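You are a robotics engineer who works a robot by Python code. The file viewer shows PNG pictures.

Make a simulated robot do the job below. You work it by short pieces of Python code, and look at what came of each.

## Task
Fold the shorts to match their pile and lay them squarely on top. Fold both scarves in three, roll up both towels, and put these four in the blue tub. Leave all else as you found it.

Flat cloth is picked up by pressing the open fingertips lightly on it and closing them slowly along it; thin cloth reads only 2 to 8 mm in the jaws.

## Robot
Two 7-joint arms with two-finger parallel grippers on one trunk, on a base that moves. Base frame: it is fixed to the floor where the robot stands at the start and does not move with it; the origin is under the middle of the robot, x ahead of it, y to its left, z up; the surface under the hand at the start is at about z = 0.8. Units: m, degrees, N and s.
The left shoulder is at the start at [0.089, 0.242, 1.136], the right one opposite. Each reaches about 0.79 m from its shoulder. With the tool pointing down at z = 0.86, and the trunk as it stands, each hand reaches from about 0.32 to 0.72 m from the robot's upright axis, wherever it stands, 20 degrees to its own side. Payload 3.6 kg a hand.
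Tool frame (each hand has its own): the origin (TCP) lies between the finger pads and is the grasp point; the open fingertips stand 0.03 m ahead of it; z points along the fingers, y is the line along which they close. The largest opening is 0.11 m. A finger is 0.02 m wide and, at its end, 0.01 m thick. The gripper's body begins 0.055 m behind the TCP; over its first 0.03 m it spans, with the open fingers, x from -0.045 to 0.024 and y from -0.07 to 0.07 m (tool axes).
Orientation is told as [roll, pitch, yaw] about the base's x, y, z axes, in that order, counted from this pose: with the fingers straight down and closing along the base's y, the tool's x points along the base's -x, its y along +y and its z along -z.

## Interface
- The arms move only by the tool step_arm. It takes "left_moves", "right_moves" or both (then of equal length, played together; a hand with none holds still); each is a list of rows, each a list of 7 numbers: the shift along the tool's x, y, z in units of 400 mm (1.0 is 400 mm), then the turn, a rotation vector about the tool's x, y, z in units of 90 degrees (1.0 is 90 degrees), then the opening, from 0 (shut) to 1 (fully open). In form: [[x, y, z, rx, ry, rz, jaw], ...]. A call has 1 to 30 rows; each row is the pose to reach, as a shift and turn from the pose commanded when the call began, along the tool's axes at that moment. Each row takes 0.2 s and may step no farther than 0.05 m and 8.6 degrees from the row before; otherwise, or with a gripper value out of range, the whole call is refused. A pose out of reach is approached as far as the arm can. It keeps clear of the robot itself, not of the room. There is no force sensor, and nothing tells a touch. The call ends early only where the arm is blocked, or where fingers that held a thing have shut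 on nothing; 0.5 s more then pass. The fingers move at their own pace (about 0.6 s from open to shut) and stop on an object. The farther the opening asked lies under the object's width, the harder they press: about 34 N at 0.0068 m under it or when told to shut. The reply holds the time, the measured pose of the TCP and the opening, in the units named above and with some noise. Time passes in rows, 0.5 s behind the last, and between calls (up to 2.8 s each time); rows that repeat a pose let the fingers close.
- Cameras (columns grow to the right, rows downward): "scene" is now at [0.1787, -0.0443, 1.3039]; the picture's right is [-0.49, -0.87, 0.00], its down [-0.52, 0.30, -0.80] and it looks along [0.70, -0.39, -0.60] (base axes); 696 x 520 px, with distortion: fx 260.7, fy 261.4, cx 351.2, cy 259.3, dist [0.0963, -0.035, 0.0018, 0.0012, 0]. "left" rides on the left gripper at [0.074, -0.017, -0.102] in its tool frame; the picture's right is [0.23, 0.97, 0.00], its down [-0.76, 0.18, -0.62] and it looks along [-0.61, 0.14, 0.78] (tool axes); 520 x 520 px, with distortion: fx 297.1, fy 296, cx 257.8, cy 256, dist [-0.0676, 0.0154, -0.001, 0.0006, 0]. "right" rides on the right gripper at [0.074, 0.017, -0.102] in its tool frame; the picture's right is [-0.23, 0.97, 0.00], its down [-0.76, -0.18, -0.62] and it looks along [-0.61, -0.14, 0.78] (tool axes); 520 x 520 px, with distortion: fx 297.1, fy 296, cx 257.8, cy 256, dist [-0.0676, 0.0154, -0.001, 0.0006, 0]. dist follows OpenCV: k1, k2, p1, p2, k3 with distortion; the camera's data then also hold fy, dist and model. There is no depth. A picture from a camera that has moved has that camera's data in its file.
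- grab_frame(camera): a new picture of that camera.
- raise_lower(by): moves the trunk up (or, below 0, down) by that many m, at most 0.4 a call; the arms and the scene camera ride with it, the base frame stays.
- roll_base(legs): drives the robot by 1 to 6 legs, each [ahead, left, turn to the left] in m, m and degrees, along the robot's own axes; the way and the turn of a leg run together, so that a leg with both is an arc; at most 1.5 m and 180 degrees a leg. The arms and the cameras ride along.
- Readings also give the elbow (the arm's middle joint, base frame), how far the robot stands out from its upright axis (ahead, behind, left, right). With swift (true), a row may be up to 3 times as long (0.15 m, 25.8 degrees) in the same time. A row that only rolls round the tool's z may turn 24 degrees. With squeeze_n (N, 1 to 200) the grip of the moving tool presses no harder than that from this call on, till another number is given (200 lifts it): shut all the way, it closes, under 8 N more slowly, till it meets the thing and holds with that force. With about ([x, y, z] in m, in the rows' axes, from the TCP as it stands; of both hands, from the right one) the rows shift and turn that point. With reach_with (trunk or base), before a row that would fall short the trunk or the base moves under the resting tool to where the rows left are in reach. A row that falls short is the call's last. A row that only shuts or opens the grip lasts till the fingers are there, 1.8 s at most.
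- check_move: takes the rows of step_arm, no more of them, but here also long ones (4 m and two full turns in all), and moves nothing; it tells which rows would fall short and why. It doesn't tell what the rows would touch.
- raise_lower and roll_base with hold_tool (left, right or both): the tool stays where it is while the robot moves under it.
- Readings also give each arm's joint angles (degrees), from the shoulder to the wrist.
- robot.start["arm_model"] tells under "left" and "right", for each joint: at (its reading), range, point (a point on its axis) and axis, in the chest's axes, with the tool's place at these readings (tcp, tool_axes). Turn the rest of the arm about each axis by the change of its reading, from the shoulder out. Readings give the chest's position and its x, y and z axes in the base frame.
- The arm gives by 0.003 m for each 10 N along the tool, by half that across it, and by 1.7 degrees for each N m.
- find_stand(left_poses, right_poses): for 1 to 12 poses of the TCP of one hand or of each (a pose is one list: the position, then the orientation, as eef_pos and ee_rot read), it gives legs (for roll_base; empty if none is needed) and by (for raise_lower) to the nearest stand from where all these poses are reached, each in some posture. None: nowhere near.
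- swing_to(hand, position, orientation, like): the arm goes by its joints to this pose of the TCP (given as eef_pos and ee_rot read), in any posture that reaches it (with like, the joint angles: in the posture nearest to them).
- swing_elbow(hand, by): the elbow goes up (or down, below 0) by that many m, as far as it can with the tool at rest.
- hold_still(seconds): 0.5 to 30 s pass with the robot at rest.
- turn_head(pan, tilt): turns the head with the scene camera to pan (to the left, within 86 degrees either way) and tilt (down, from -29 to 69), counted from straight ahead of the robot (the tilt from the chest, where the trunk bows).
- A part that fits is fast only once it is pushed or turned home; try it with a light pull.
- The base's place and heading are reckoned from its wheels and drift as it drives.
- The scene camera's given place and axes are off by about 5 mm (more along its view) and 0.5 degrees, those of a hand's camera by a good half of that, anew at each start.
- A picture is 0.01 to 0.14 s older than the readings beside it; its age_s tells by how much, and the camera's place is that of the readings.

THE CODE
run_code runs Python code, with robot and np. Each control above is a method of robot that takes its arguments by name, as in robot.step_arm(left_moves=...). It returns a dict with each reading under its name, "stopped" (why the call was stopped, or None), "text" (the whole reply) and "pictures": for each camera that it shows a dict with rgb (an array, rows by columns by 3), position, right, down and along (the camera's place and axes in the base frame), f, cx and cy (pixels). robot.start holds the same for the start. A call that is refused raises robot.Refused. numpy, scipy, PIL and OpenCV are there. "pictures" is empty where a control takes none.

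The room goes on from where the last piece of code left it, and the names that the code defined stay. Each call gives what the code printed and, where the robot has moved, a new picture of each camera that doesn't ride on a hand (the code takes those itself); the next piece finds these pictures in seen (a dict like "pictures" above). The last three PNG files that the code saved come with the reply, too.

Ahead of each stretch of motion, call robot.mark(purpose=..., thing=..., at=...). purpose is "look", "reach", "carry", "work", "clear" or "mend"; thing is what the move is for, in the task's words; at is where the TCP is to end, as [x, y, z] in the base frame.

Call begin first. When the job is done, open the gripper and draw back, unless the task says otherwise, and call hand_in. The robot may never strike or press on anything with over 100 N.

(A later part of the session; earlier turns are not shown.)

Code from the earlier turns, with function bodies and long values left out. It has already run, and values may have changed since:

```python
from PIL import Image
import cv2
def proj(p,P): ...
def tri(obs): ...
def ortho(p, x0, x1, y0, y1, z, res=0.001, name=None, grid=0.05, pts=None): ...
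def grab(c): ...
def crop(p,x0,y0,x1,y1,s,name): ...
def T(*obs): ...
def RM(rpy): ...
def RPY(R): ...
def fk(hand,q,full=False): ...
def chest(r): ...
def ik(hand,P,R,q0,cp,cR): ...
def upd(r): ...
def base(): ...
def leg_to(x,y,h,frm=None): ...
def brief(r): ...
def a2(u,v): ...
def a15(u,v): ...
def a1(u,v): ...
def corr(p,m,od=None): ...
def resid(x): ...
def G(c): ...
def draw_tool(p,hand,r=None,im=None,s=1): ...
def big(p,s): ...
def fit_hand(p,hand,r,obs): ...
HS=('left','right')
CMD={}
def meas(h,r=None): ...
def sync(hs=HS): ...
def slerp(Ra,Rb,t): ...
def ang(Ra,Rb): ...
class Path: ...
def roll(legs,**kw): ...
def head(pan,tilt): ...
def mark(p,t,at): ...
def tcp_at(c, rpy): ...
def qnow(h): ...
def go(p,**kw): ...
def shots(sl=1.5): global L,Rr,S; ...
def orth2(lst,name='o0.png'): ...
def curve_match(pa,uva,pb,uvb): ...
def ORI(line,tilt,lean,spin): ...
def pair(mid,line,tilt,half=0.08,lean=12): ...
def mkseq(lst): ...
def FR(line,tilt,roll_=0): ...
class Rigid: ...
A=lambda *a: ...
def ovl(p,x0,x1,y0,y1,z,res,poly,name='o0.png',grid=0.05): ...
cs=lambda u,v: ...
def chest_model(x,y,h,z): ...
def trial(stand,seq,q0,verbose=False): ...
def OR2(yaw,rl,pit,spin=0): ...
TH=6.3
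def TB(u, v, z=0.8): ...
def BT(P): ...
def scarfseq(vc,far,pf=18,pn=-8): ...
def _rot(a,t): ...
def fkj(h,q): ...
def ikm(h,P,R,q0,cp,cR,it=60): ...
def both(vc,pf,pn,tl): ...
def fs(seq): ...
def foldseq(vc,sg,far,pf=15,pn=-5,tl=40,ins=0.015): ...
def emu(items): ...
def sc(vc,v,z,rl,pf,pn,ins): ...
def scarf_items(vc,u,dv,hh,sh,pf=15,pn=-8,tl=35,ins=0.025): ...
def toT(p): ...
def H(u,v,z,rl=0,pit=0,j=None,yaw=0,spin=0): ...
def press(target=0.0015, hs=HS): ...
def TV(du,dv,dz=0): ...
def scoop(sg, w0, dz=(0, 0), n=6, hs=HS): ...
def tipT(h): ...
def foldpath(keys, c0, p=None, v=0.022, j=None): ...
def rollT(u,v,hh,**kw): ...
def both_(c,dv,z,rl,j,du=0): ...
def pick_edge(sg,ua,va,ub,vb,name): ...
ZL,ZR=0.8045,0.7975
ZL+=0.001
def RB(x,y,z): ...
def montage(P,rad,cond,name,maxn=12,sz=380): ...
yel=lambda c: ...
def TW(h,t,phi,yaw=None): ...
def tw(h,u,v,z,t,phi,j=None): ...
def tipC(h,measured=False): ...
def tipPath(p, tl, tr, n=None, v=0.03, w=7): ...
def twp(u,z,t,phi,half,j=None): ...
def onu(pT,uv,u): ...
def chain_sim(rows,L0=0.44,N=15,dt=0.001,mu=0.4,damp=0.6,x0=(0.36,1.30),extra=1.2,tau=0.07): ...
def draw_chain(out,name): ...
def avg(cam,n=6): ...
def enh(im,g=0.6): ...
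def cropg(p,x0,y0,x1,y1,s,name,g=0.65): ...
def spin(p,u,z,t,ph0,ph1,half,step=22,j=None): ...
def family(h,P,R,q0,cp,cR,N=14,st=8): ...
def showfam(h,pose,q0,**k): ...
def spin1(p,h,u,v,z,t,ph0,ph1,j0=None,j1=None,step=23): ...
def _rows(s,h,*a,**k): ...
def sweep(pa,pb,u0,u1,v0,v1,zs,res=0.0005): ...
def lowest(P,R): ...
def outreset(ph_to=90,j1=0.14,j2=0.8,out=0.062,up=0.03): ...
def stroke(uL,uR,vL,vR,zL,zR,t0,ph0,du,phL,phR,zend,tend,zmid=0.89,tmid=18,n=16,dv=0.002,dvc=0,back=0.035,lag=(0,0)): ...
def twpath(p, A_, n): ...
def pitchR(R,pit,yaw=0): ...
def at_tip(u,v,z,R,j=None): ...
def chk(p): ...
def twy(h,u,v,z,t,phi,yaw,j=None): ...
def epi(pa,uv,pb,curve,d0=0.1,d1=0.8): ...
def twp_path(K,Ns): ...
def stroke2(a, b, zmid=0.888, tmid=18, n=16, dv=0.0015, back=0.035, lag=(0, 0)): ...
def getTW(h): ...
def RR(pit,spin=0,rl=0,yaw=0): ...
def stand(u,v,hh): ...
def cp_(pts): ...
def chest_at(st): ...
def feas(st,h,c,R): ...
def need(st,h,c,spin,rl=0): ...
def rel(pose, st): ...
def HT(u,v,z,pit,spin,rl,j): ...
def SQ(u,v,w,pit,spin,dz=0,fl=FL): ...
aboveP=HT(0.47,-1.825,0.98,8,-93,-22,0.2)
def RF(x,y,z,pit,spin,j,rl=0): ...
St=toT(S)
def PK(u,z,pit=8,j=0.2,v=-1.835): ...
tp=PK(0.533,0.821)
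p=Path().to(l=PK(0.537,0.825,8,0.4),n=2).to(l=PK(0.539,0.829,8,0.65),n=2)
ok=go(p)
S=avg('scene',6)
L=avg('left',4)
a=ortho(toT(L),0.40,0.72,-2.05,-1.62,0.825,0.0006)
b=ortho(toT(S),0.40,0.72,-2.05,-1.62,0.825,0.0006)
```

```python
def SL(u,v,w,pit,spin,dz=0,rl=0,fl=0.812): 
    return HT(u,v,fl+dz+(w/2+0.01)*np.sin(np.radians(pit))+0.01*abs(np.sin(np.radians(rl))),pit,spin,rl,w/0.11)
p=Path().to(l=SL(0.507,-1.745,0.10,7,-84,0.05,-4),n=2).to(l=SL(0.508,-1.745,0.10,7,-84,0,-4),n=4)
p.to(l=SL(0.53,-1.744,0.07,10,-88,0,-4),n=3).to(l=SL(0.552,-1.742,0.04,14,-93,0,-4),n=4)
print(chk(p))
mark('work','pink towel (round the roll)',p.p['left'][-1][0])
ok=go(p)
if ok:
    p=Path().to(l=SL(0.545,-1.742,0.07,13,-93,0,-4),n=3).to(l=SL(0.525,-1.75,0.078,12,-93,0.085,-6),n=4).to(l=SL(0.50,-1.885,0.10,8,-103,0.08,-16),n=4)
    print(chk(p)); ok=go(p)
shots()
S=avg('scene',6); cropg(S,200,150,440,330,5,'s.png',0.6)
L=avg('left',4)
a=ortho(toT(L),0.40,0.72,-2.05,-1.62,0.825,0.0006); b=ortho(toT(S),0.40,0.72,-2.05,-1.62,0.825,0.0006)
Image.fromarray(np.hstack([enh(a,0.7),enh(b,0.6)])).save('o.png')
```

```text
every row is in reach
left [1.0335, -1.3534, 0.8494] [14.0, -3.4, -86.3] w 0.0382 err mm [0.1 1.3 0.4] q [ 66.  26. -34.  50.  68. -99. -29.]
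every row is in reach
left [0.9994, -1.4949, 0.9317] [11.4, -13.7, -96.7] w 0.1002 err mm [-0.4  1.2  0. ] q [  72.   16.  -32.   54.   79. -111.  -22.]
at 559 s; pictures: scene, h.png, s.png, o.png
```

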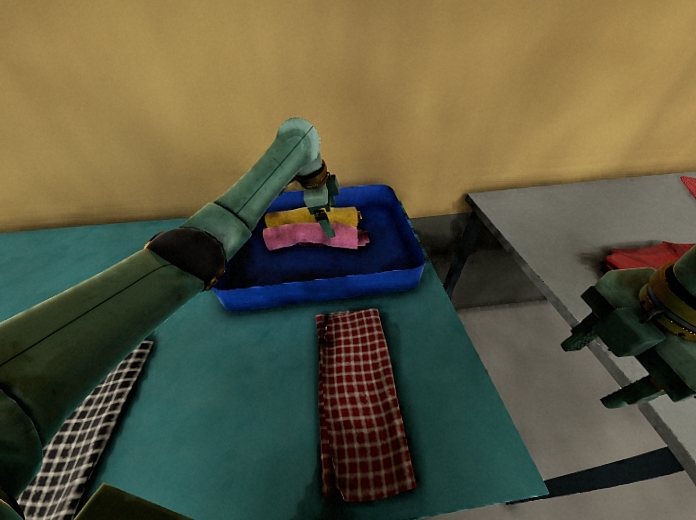

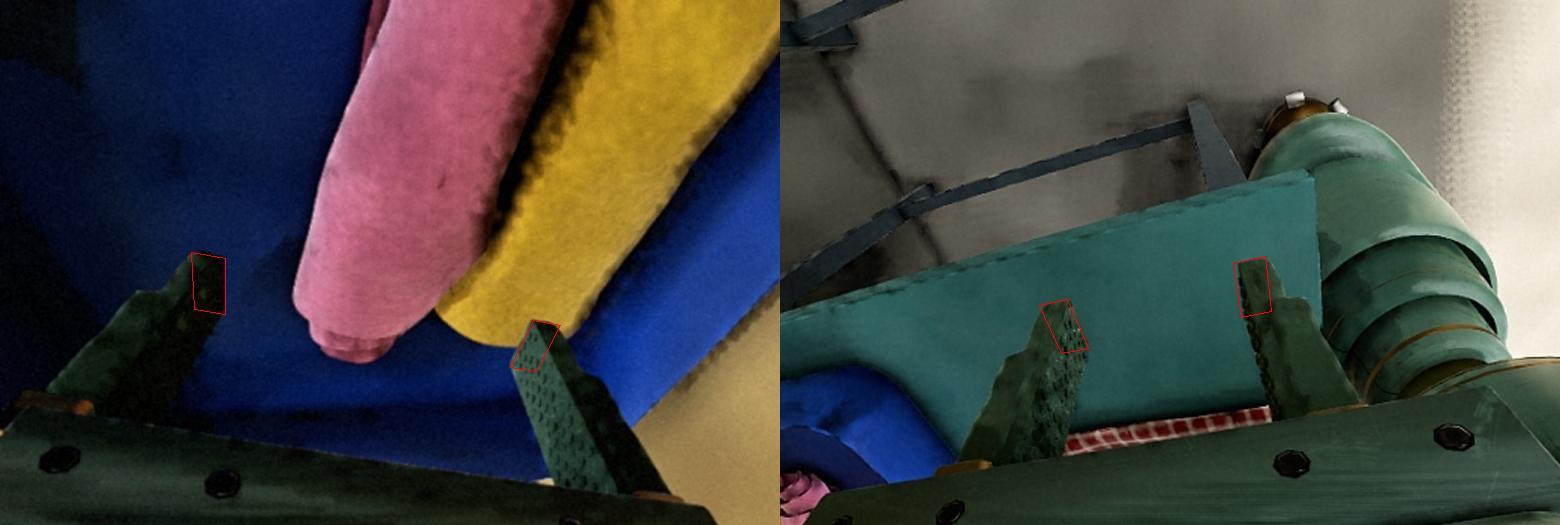

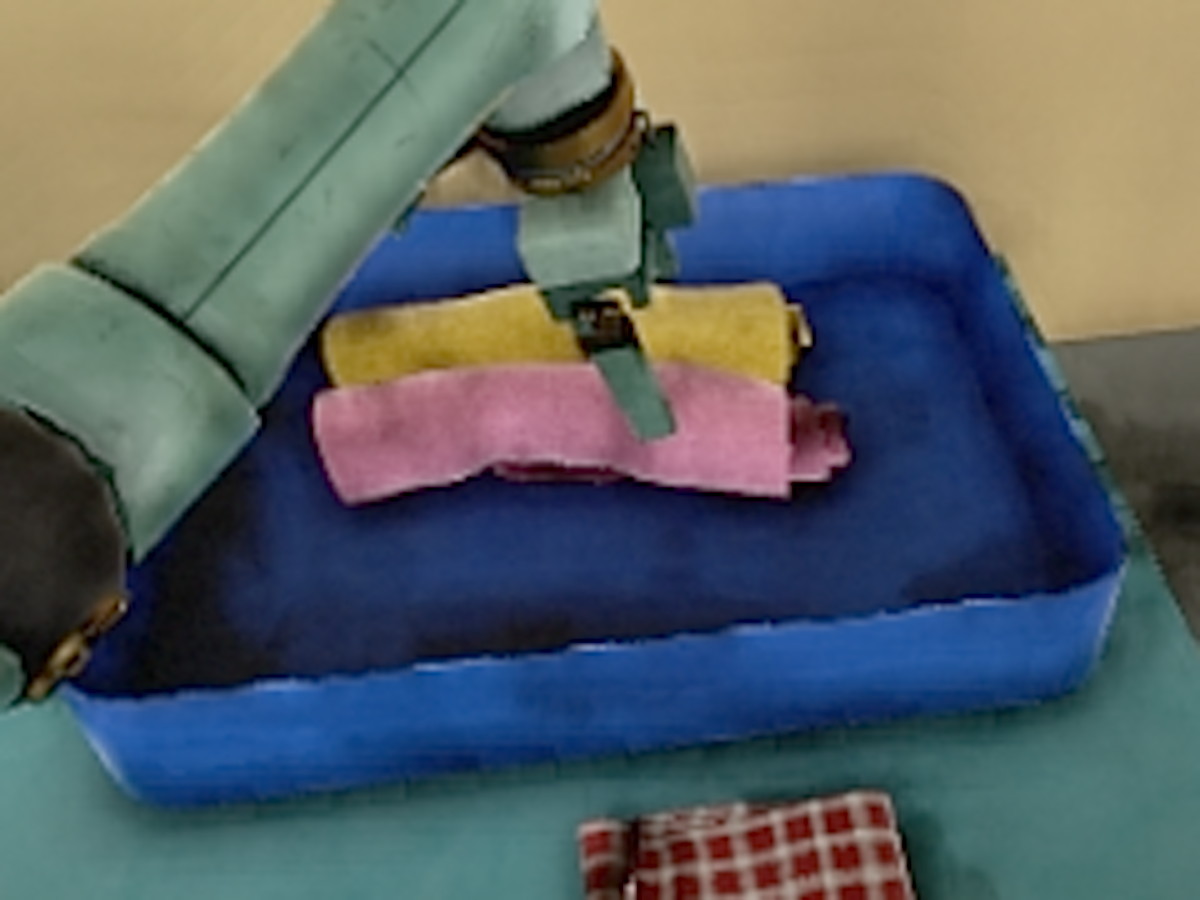

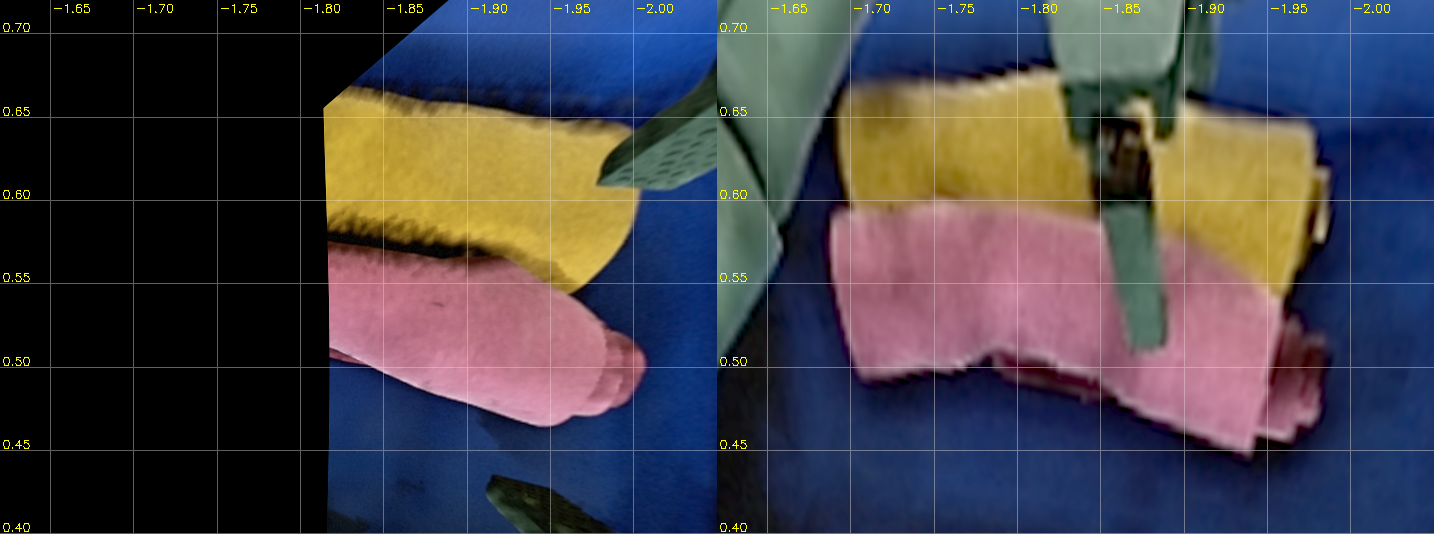

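```python
p=Path().to(l=SL(0.503,-1.908,0.10,9,-103,0.045,-16),n=2).to(l=SL(0.505,-1.915,0.10,10,-103,0,-16),n=4)
p.to(l=SL(0.524,-1.918,0.07,14,-98,0,-16),n=3).to(l=SL(0.543,-1.92,0.04,18,-93,0,-16),n=4)
print(chk(p))
mark('work','pink towel (round the roll)',p.p['left'][-1][0])
ok=go(p)
if ok:
    p=Path().to(l=SL(0.536,-1.92,0.07,17,-93,0,-16),n=3).to(l=SL(0.512,-1.90,0.076,15,-93,0.085,-15),n=4).to(l=SL(0.44,-1.83,0.06,8,-90,0.14,-6),n=4)
    mark('clear','pink towel (rolled)',p.p['left'][-1][0])
    print(chk(p)); ok=go(p)
shots()
S=avg('scene',6); cropg(S,200,150,440,330,5,'s.png',0.6)
L=avg('left',4)
a=ortho(toT(L),0.40,0.72,-2.05,-1.62,0.825,0.0006); b=ortho(toT(S),0.40,0.72,-2.05,-1.62,0.825,0.0006)
Image.fromarray(np.hstack([enh(a,0.7),enh(b,0.6)])).save('o.png')
```

```text
every row is in reach
left [1.0411, -1.5265, 0.8519] [18.8, -14.9, -86.6] w 0.0385 err mm [-0.2  0.5  0.4] q [ 76.   6. -38.  26.  59. -75. -33.]
every row is in reach
left [0.9346, -1.4522, 0.9877] [8.1, -5.8, -83.7] w 0.0595 err mm [-0.1  0.8 -0.5] q [  71.   25.  -36.   80.  105. -144.   24.]
at 565 s; pictures: scene, h.png, s.png, o.png
```

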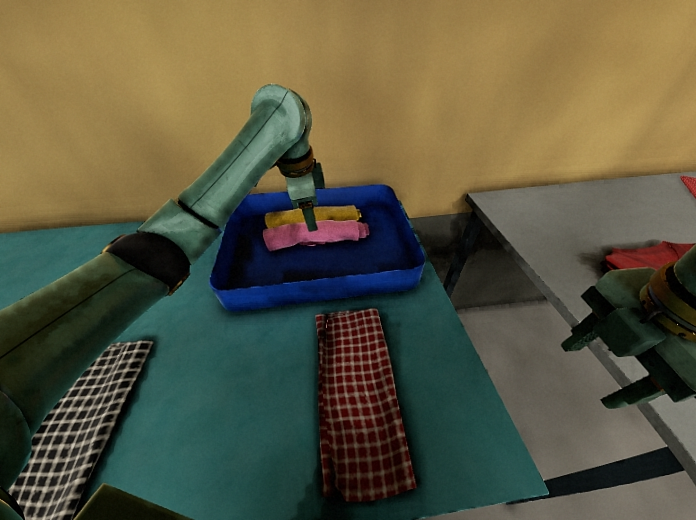

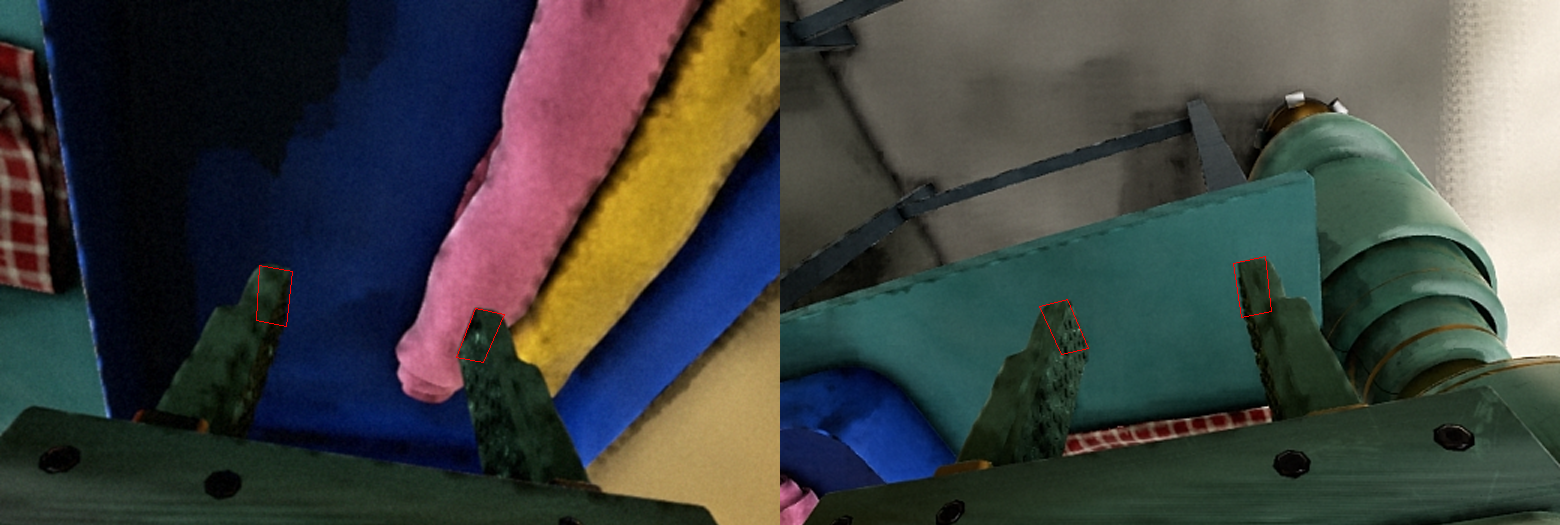

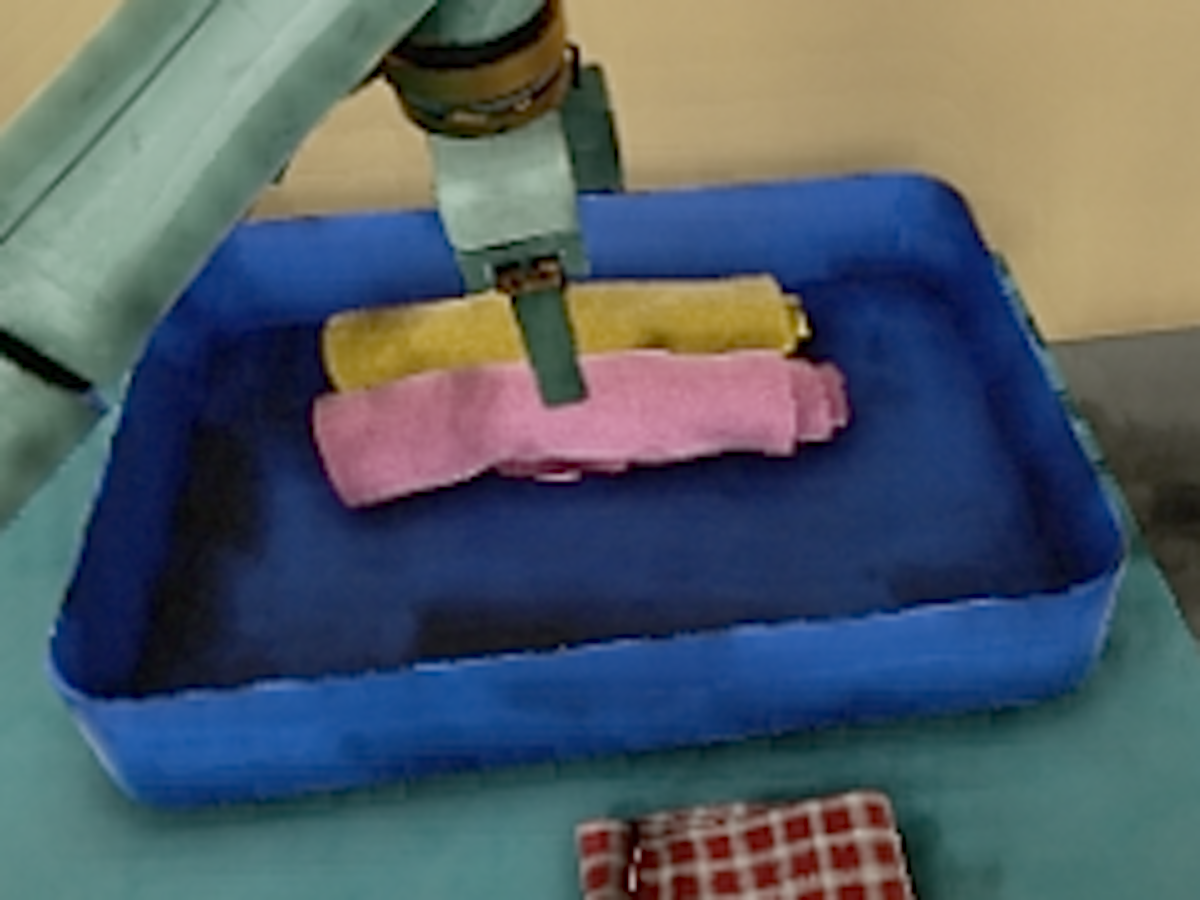

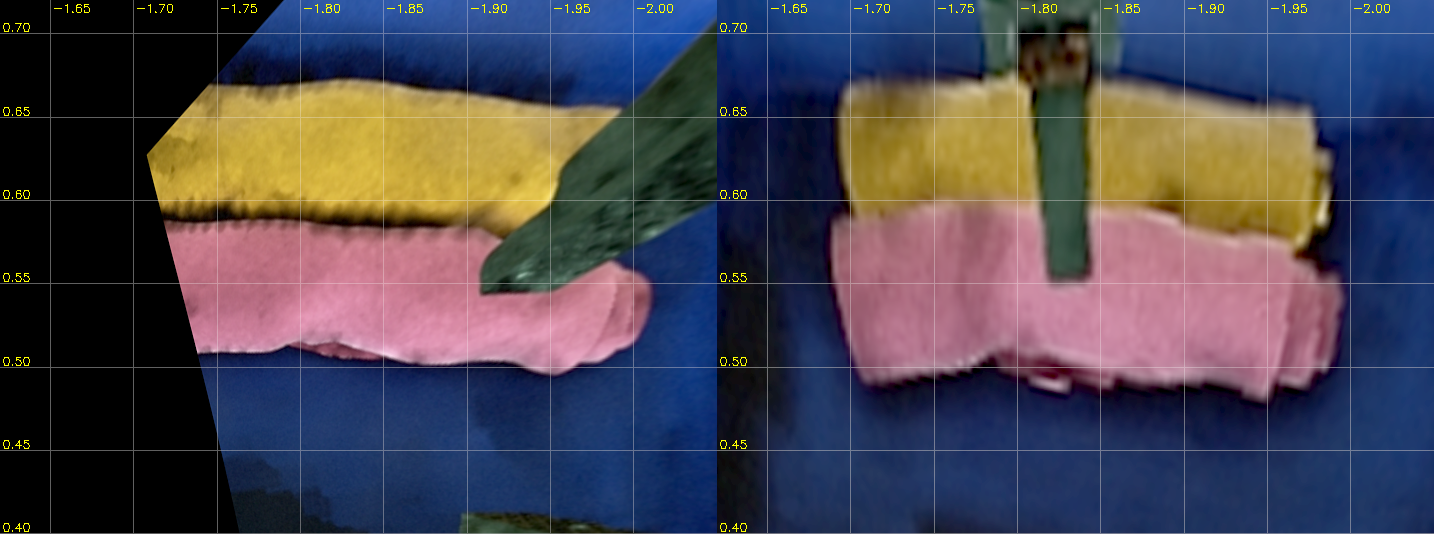

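```python
print(ZL,ZR)
for bu,bv,hh in [(-0.29,-1.18,-27),(-0.26,-1.12,-40),(-0.25,-1.10,-50)]:
    st=stand(bu,bv,hh)
    qL=feas(st,'left',TB(0.285,-1.395,0.805),RR(-2.5,-93,-5)); qR=feas(st,'right',TB(0.015,-1.385,0.80),RR(2.5,87,0))
    print(bu,bv,hh,None if qL is None else qL.round(),None if qR is None else qR.round())
for bv,hh in [(-1.72,-3),(-1.76,-3),(-1.76,-7)]:
    st=stand(-0.222,bv,hh); print(bv,hh,need(st,'left',TB(0.42,-1.69,0.812),-3),need(st,'right',TB(0.405,-1.975,0.808),177))
```

```text
0.8045 0.7975
-0.29 -1.18 -27 [  72.    2.  -55.   45.   86. -107.    2.] [  52.   20.  -70.  116.   98. -135.   17.]
-0.26 -1.12 -40 [  63.   12.  -44.   62.   84. -118.   18.] [  52.   16.  -68.  110.   97. -135.    1.]
-0.25 -1.1 -50 [  57.   25.  -41.   75.   90. -120.   28.] [  53.    7.  -68.  102.   95. -135.   -9.]
-1.72 -3 3 0
-1.76 -3 0 0
-1.76 -7 0 0
at 565 s; pictures: none, as the robot has not moved
```

```python
stB=stand(-0.26,-1.13,-38)
aL=HT(0.275,-1.395,0.925,-2.5,-93,-3,0.37); aR=HT(0.025,-1.385,0.925,2.5,87,0,0.37)
p=Path().to(l=rel(aL,stB),r=rel(aR,stB),v=0.04)
print(len(p),chk(p))
mark('reach','black scarf (folded)',aL[0])
ok=go(p)
if ok:
    r=rollT(-0.26,-1.13,-38); head(2,52)
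shots()
S=avg('scene',6); L=avg('left',4); Rr=avg('right',4)
ims=[enh(ortho(toT(q),-0.06,0.36,-1.52,-1.26,0.803,0.0005),0.6) for q in (S,L,Rr)]
Image.fromarray(np.hstack(ims)).save('o.png')
print(tipC('left'),tipC('right'),BT(base()))
```

```text
5 every row is in reach
left [0.8656, -1.5535, 0.9549] [-2.4, -3.2, -75.8] w 0.0405 err mm [ 0.2  1.3 -0. ] q [  75.   16.  -51.   74.  113. -139.   43.]
right [0.6215, -1.6196, 0.955] [-2.3, 0.1, 104.2] w 0.0406 err mm [0.1 1.4 0. ] q [  76.   17.  -71.  118.  126. -140.   22.]
base [0.1755, -0.8432, -32.2] None
[ 0.2778 -1.4104  0.9256] [ 0.0281 -1.3986  0.925 ] [-0.2519 -1.1376]
at 573 s; pictures: scene, h.png, o.png
```

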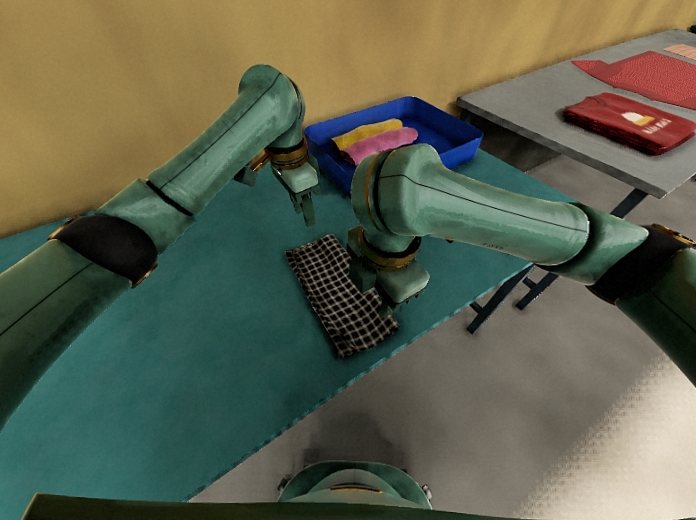

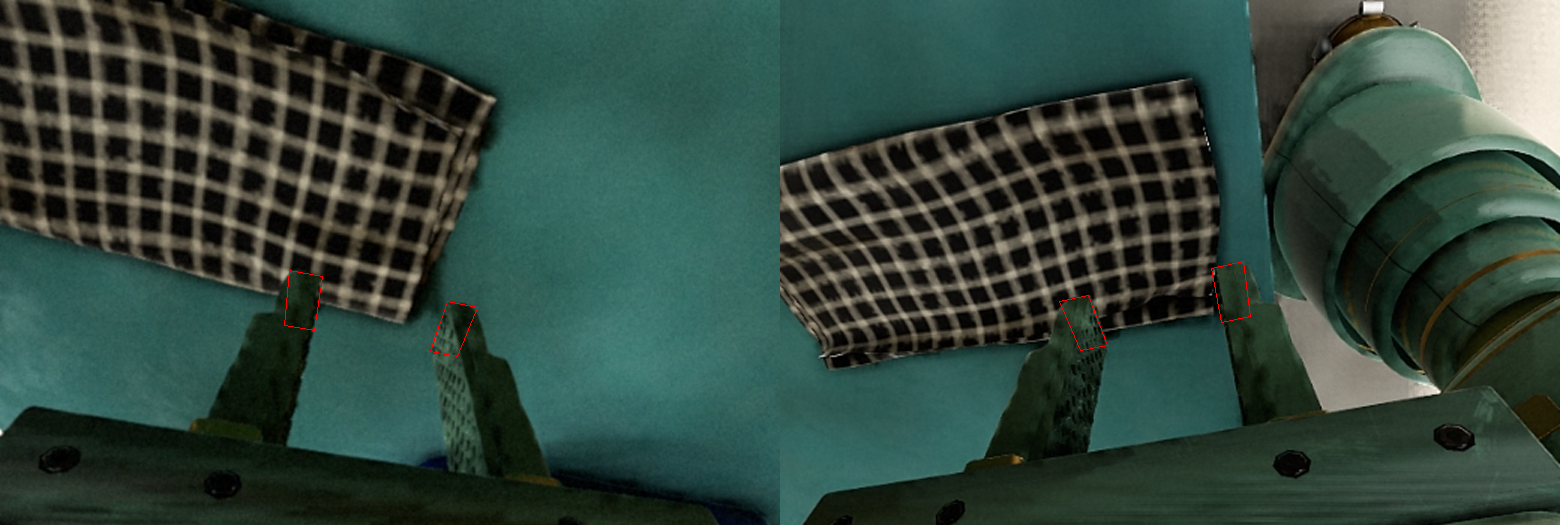

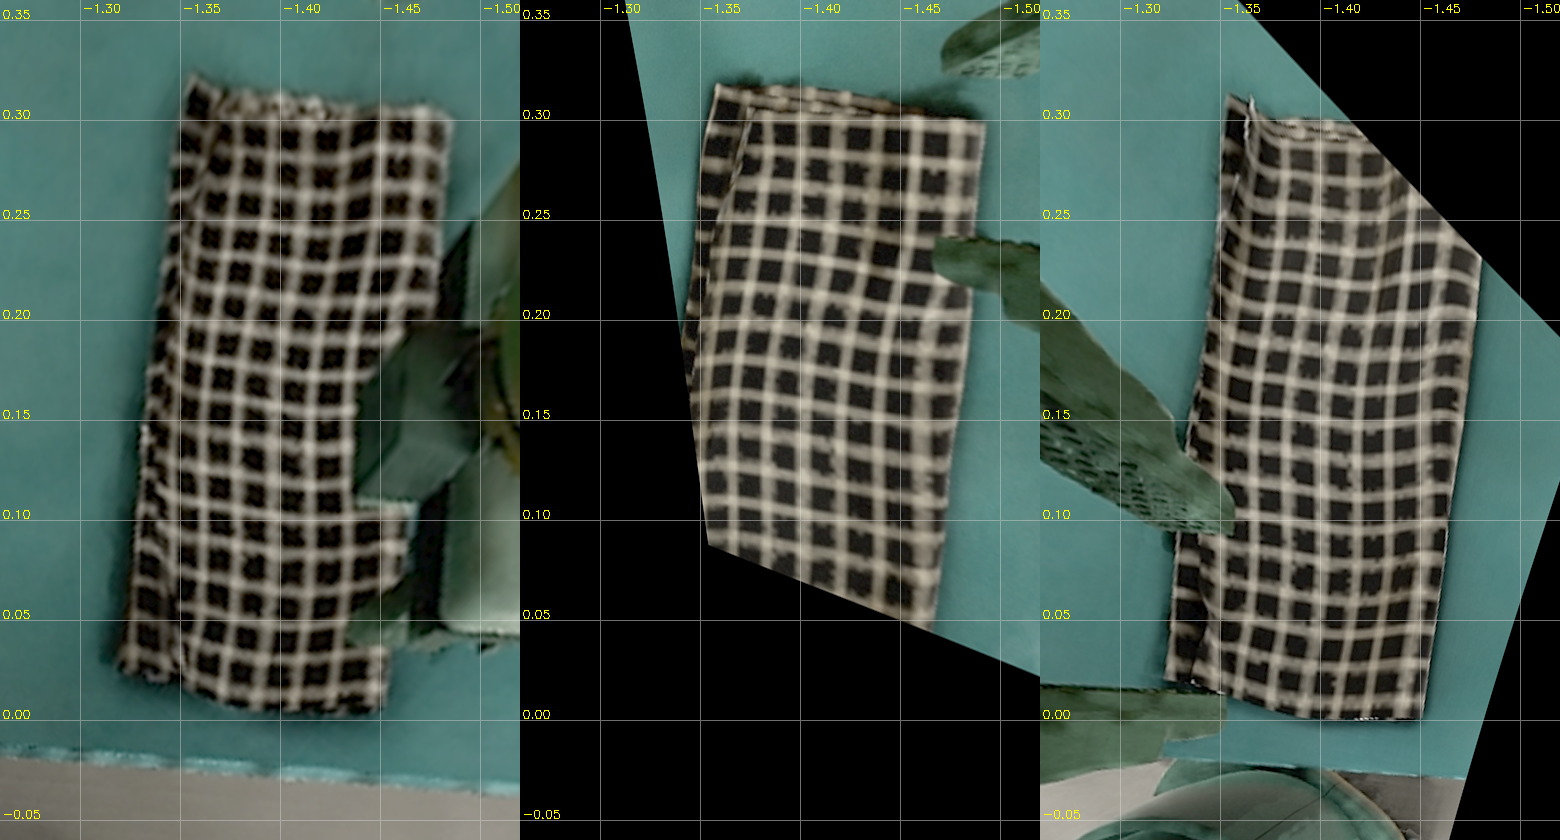

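```python
def ends(far,near,ang_,wl,wr,zl,zr,pit=4):
    d=np.array([np.cos(np.radians(ang_)),np.sin(np.radians(ang_))])
    cl=np.array(far)+d*(0.003-wl/2); cr=np.array(near)-d*(0.003-wr/2)
    Rl=OR2(TH+ang_,0,-pit,-90); Rr_=OR2(TH+ang_,0,pit,90)
    return at_tip(cl[0],cl[1],zl,Rl,wl/0.11),at_tip(cr[0],cr[1],zr,Rr_,wr/0.11),TV(d[0],d[1],0)
tl_,tr_,dirB=ends((0.309,-1.421),(0.003,-1.388),-6,0.042,0.046,ZL,ZR)
up=lambda t,dz:(t[0]+[0,0,dz],t[1],t[2])
mark('reach','black scarf (folded)',tl_[0])
p=Path().to(l=up(tl_,0.012),r=up(tr_,0.012),lvia=[tl_[0]+[0,0,0.05]],rvia=[tr_[0]+[0,0,0.05]],v=0.028).to(l=tl_,r=tr_,n=2)
ok=go(p)
shots()
L=avg('left',3); Rr=avg('right',3)
a=enh(cv2.resize(L['rgb'][100:330,130:400].astype(np.float32),None,fx=3,fy=3,interpolation=cv2.INTER_CUBIC).clip(0,255),0.6)
b=enh(cv2.resize(Rr['rgb'][100:330,130:400].astype(np.float32),None,fx=3,fy=3,interpolation=cv2.INTER_CUBIC).clip(0,255),0.6)
Image.fromarray(np.hstack([a,b])).save('o.png')
```

```text
left [0.7482, -1.0645, 0.8374] [-3.9, 0.0, -89.7] w 0.0406 err mm [ 0.  -0.9  3. ] q [  68.    8.  -48.   54.   88. -121.   16.]
right [0.4744, -1.0651, 0.8294] [-3.9, 0.0, 90.5] w 0.0465 err mm [ 0.2 -0.9  2. ] q [  50.   16.  -68.  114.   95. -136.    7.]
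at 574 s; pictures: scene, h.png, o.png
```

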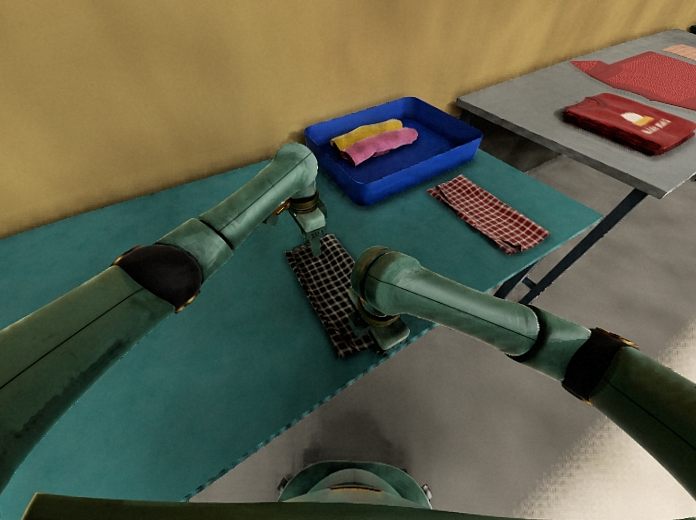

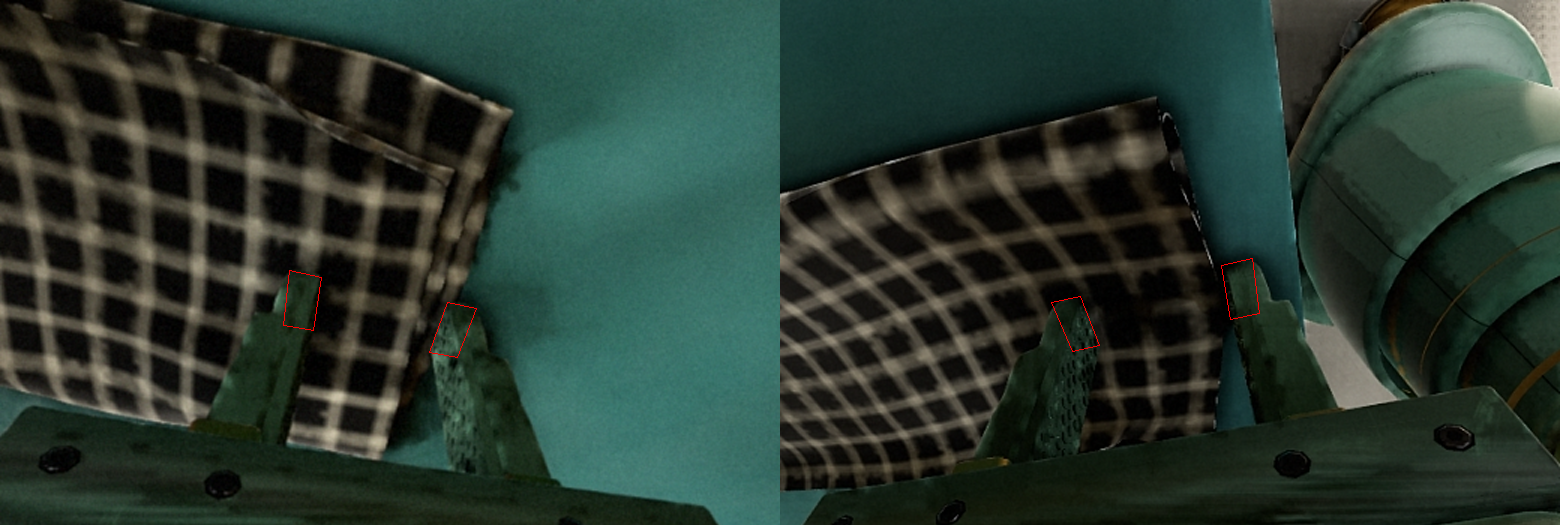

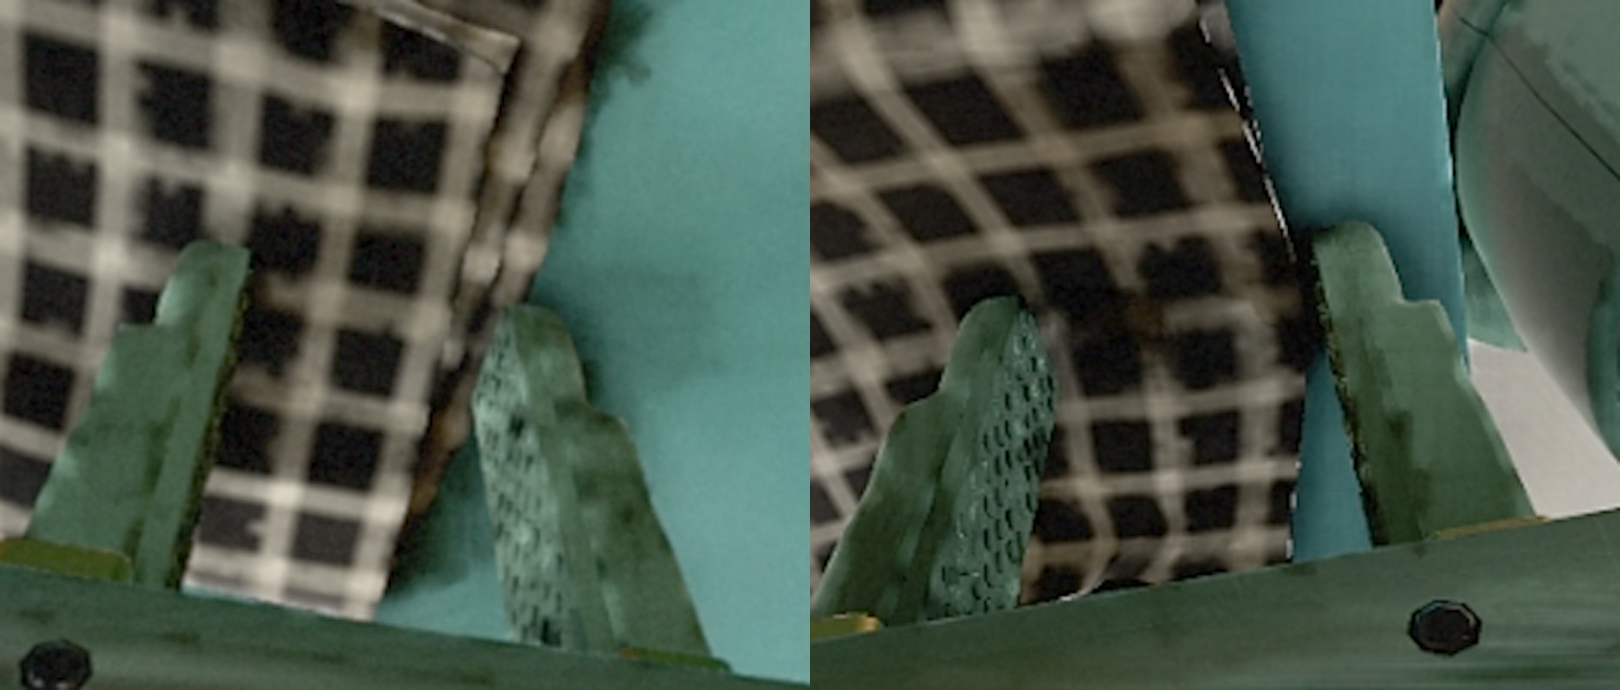

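```python
def scoop_ends(d,wl,wr,dz=(0,0),hs=HS,n=6):
    p=Path(); a={}
    if 'left' in hs: a['l']=(CMD['left'][0]-d*(wl-0.008)/2+[0,0,dz[0]],None,0.07)
    if 'right' in hs: a['r']=(CMD['right'][0]+d*(wr-0.008)/2+[0,0,dz[1]],None,0.07)
    p.to(**a,n=n); p.to(**{k:(v[0]+[0,0,0.0005],None,0) for k,v in a.items()},n=1); p.to(**{k:(v[0]+[0,0,0.0005],None,0) for k,v in a.items()},n=1); return p
ok=go(scoop_ends(dirB,0.042,0.046,(0.0005,-0.0005)))
if ok:
    mark('carry','black scarf (folded) to the blue tub',TB(0.42,-1.69,0.84))
    p=Path().to(l=(CMD['left'][0]-dirB*0.003+[0,0,0.045],None,0),r=(CMD['right'][0]+dirB*0.003+[0,0,0.05],None,0),n=4)
    ok=go(p)
shots()
S=avg('scene',4); cropg(S,250,170,450,380,5,'s.png',0.55)
print(tipC('left'),tipC('right'))
```

```text
left [0.7317, -1.0646, 0.8373] [-4.0, 0.0, -89.8] w 0.0077 err mm [ 0.5 -0.9  1.9] q [  66.    9.  -49.   59.   90. -123.   21.]
right [0.4935, -1.0644, 0.8291] [-4.1, -0.1, 90.2] w 0.0027 err mm [ 0.3 -0.3  1.7] q [  51.   14.  -67.  109.   94. -135.    5.]
left [0.7284, -1.0635, 0.88] [-4.1, 0.1, -89.8] w 0.0021 err mm [ 0.2  0.2 -0.4] q [  68.   10.  -49.   65.   99. -132.   30.]
right [0.4965, -1.0637, 0.8772] [-4.0, -0.1, 90.5] w 0.0027 err mm [ 0.3  0.4 -0.2] q [  60.   14.  -68.  113.  107. -140.   14.]
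[ 0.2712 -1.417   0.8505] [ 0.0448 -1.3924  0.8475]
at 583 s; pictures: scene, h.png, s.png
```

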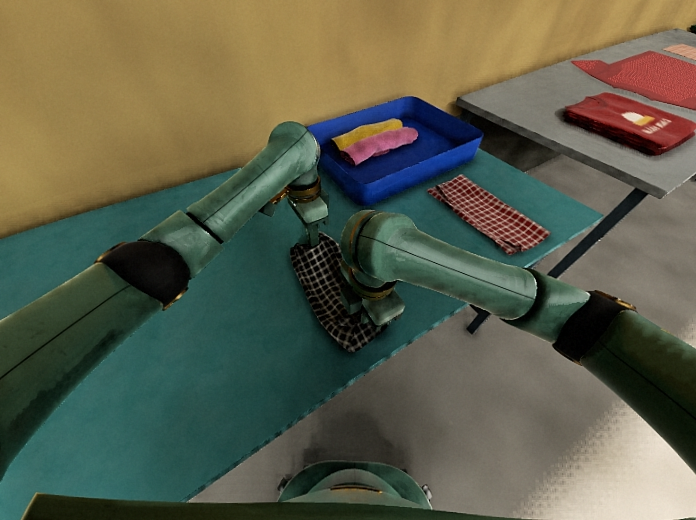

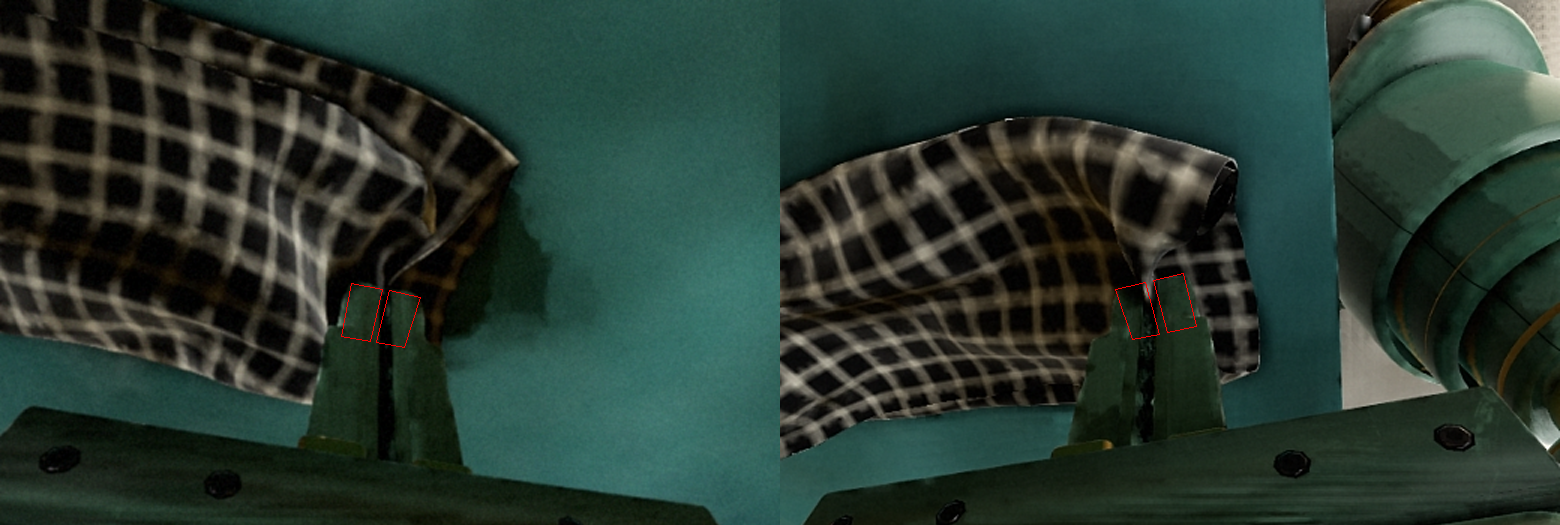

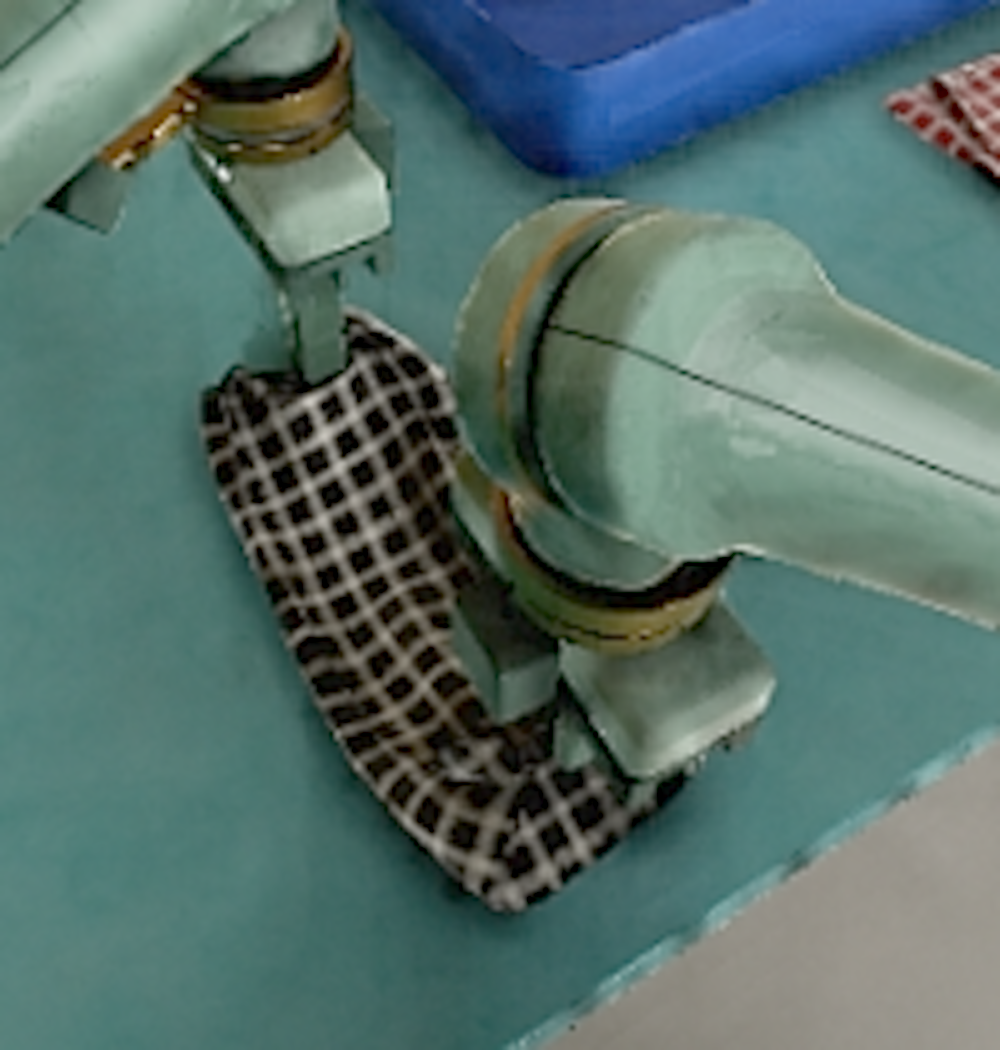

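```python
L=avg('left',8); Rr=avg('right',8)
cropg(L,170,60,380,290,5,'l.png',0.45); cropg(Rr,160,60,370,290,5,'r.png',0.45)
```

```text
at 583 s; pictures: l.png, r.png
```

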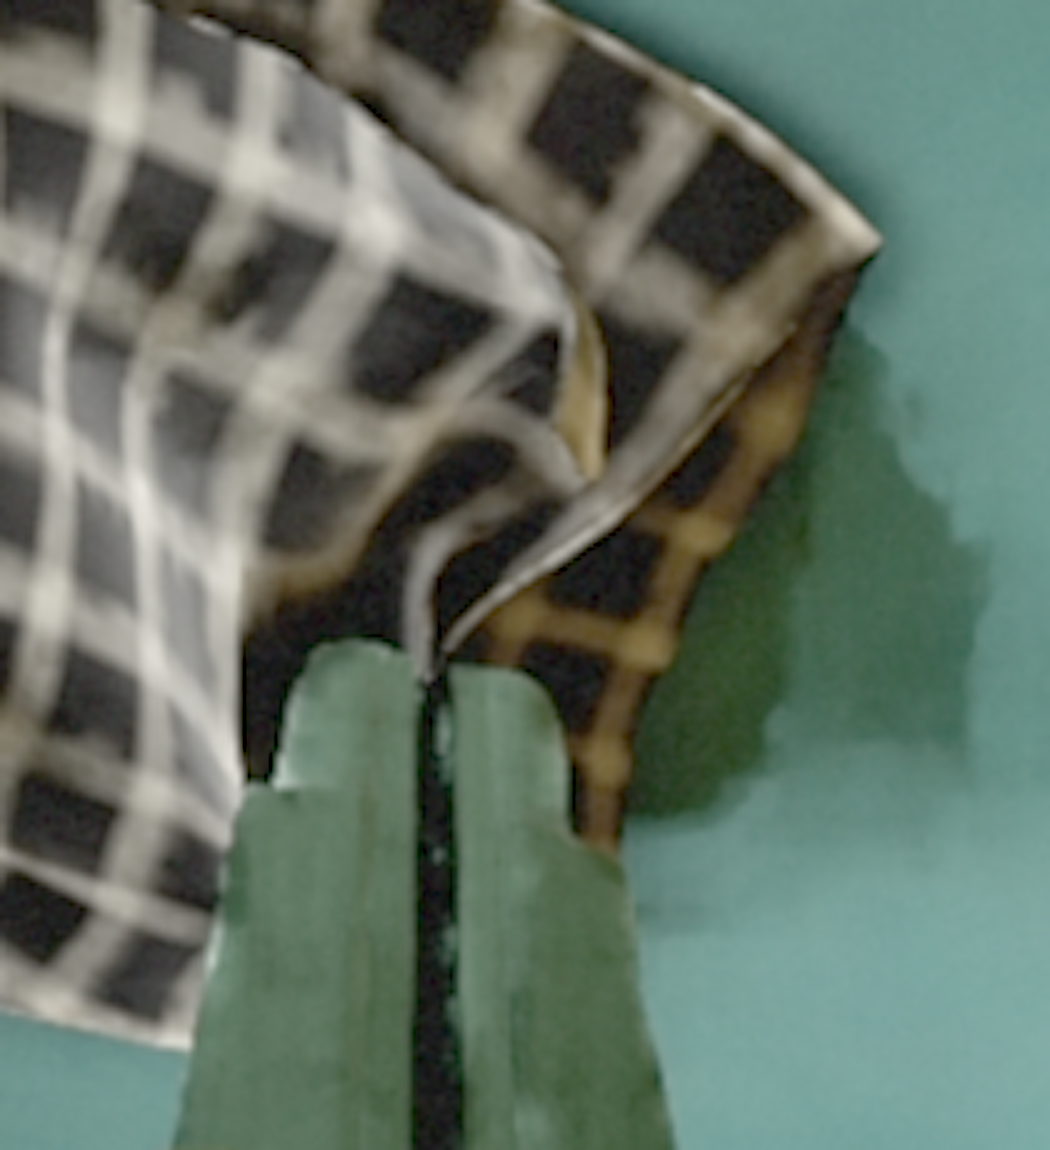

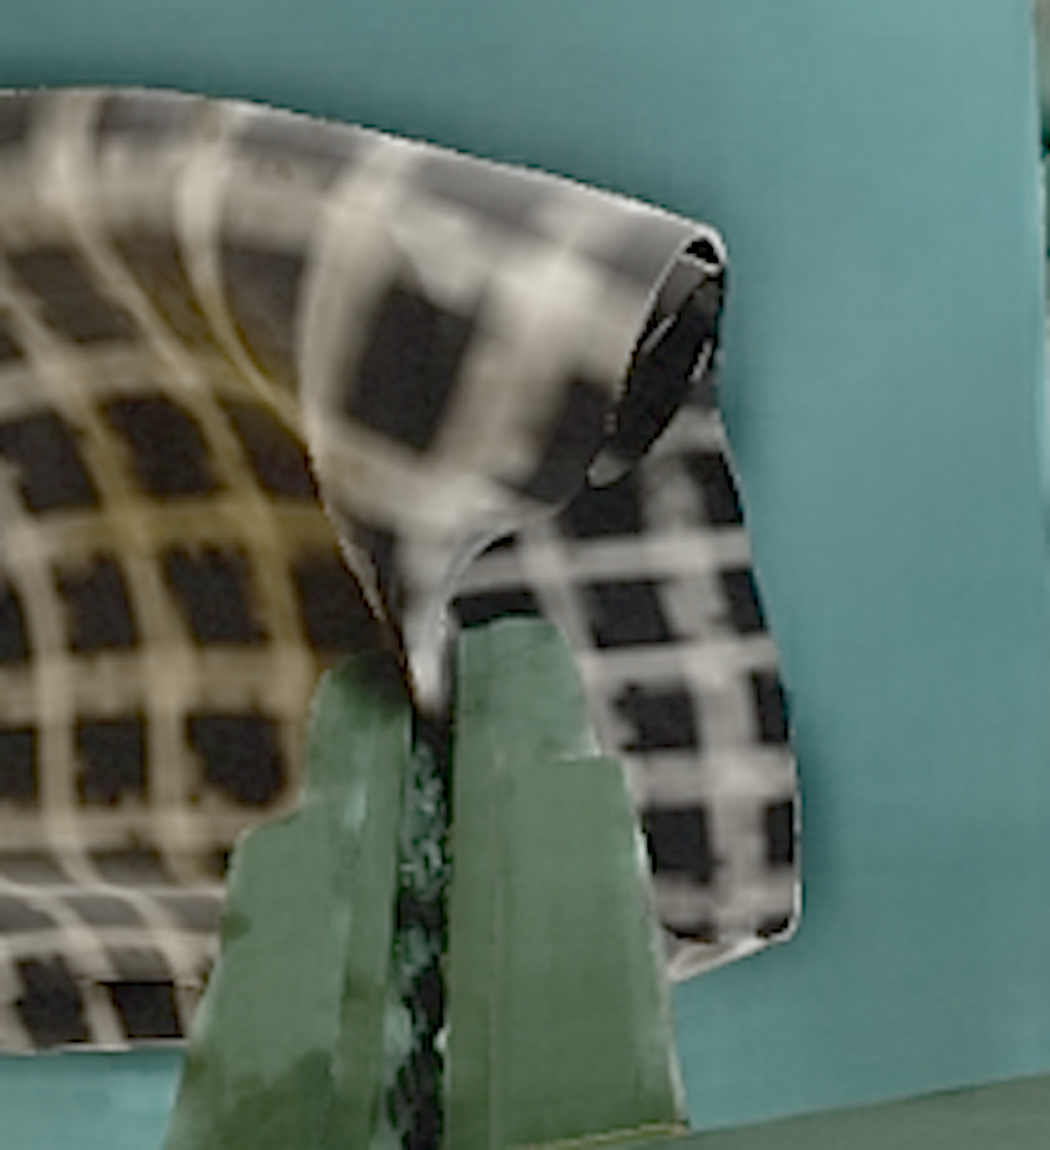

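```python
def pair(cu,cv,ang_,dist,z,tilt=4,jl=0,jr=0,dzl=0.007,tl=None,tr=None):
    # centre, direction of the line right->left hand (deg from +u), distance of the tips, tip height (right hand), inward tilt
    d=np.array([np.cos(np.radians(ang_)),np.sin(np.radians(ang_))]); c=np.array([cu,cv])
    a=c+d*dist/2; b=c-d*dist/2
    return dict(l=at_tip(a[0],a[1],z+dzl,OR2(TH+ang_,0,-(tilt if tl is None else tl),-90),jl),r=at_tip(b[0],b[1],z,OR2(TH+ang_,0,tilt if tr is None else tr,90),jr))
cB=(tipC('left')+tipC('right'))/2; print(cB)
p=Path().to(**pair(cB[0],cB[1],-6.2,0.185,0.845,7),n=3).to(**pair(cB[0],cB[1],-6.2,0.15,0.865,10),n=3).to(**pair(cB[0],cB[1],-6.2,0.145,0.93,10),n=4)
print(chk(p))
ok=go(p)
shots()
S=avg('scene',4); cropg(S,250,150,450,380,5,'s.png',0.55)
```

```text
[ 0.158  -1.4047  0.849 ]
every row is in reach
left [0.6904, -1.0635, 0.9656] [-10.0, 0.1, -90.0] w 0.002 err mm [ 0.5  0.3 -0.9] q [  80.   15.  -59.   74.  128. -140.   49.]
right [0.5352, -1.0642, 0.9594] [-10.0, 0.1, 90.0] w 0.0027 err mm [ 0.7 -0.2 -0.1] q [  73.   11.  -67.  111.  115. -140.   19.]
at 586 s; pictures: scene, h.png, s.png
```

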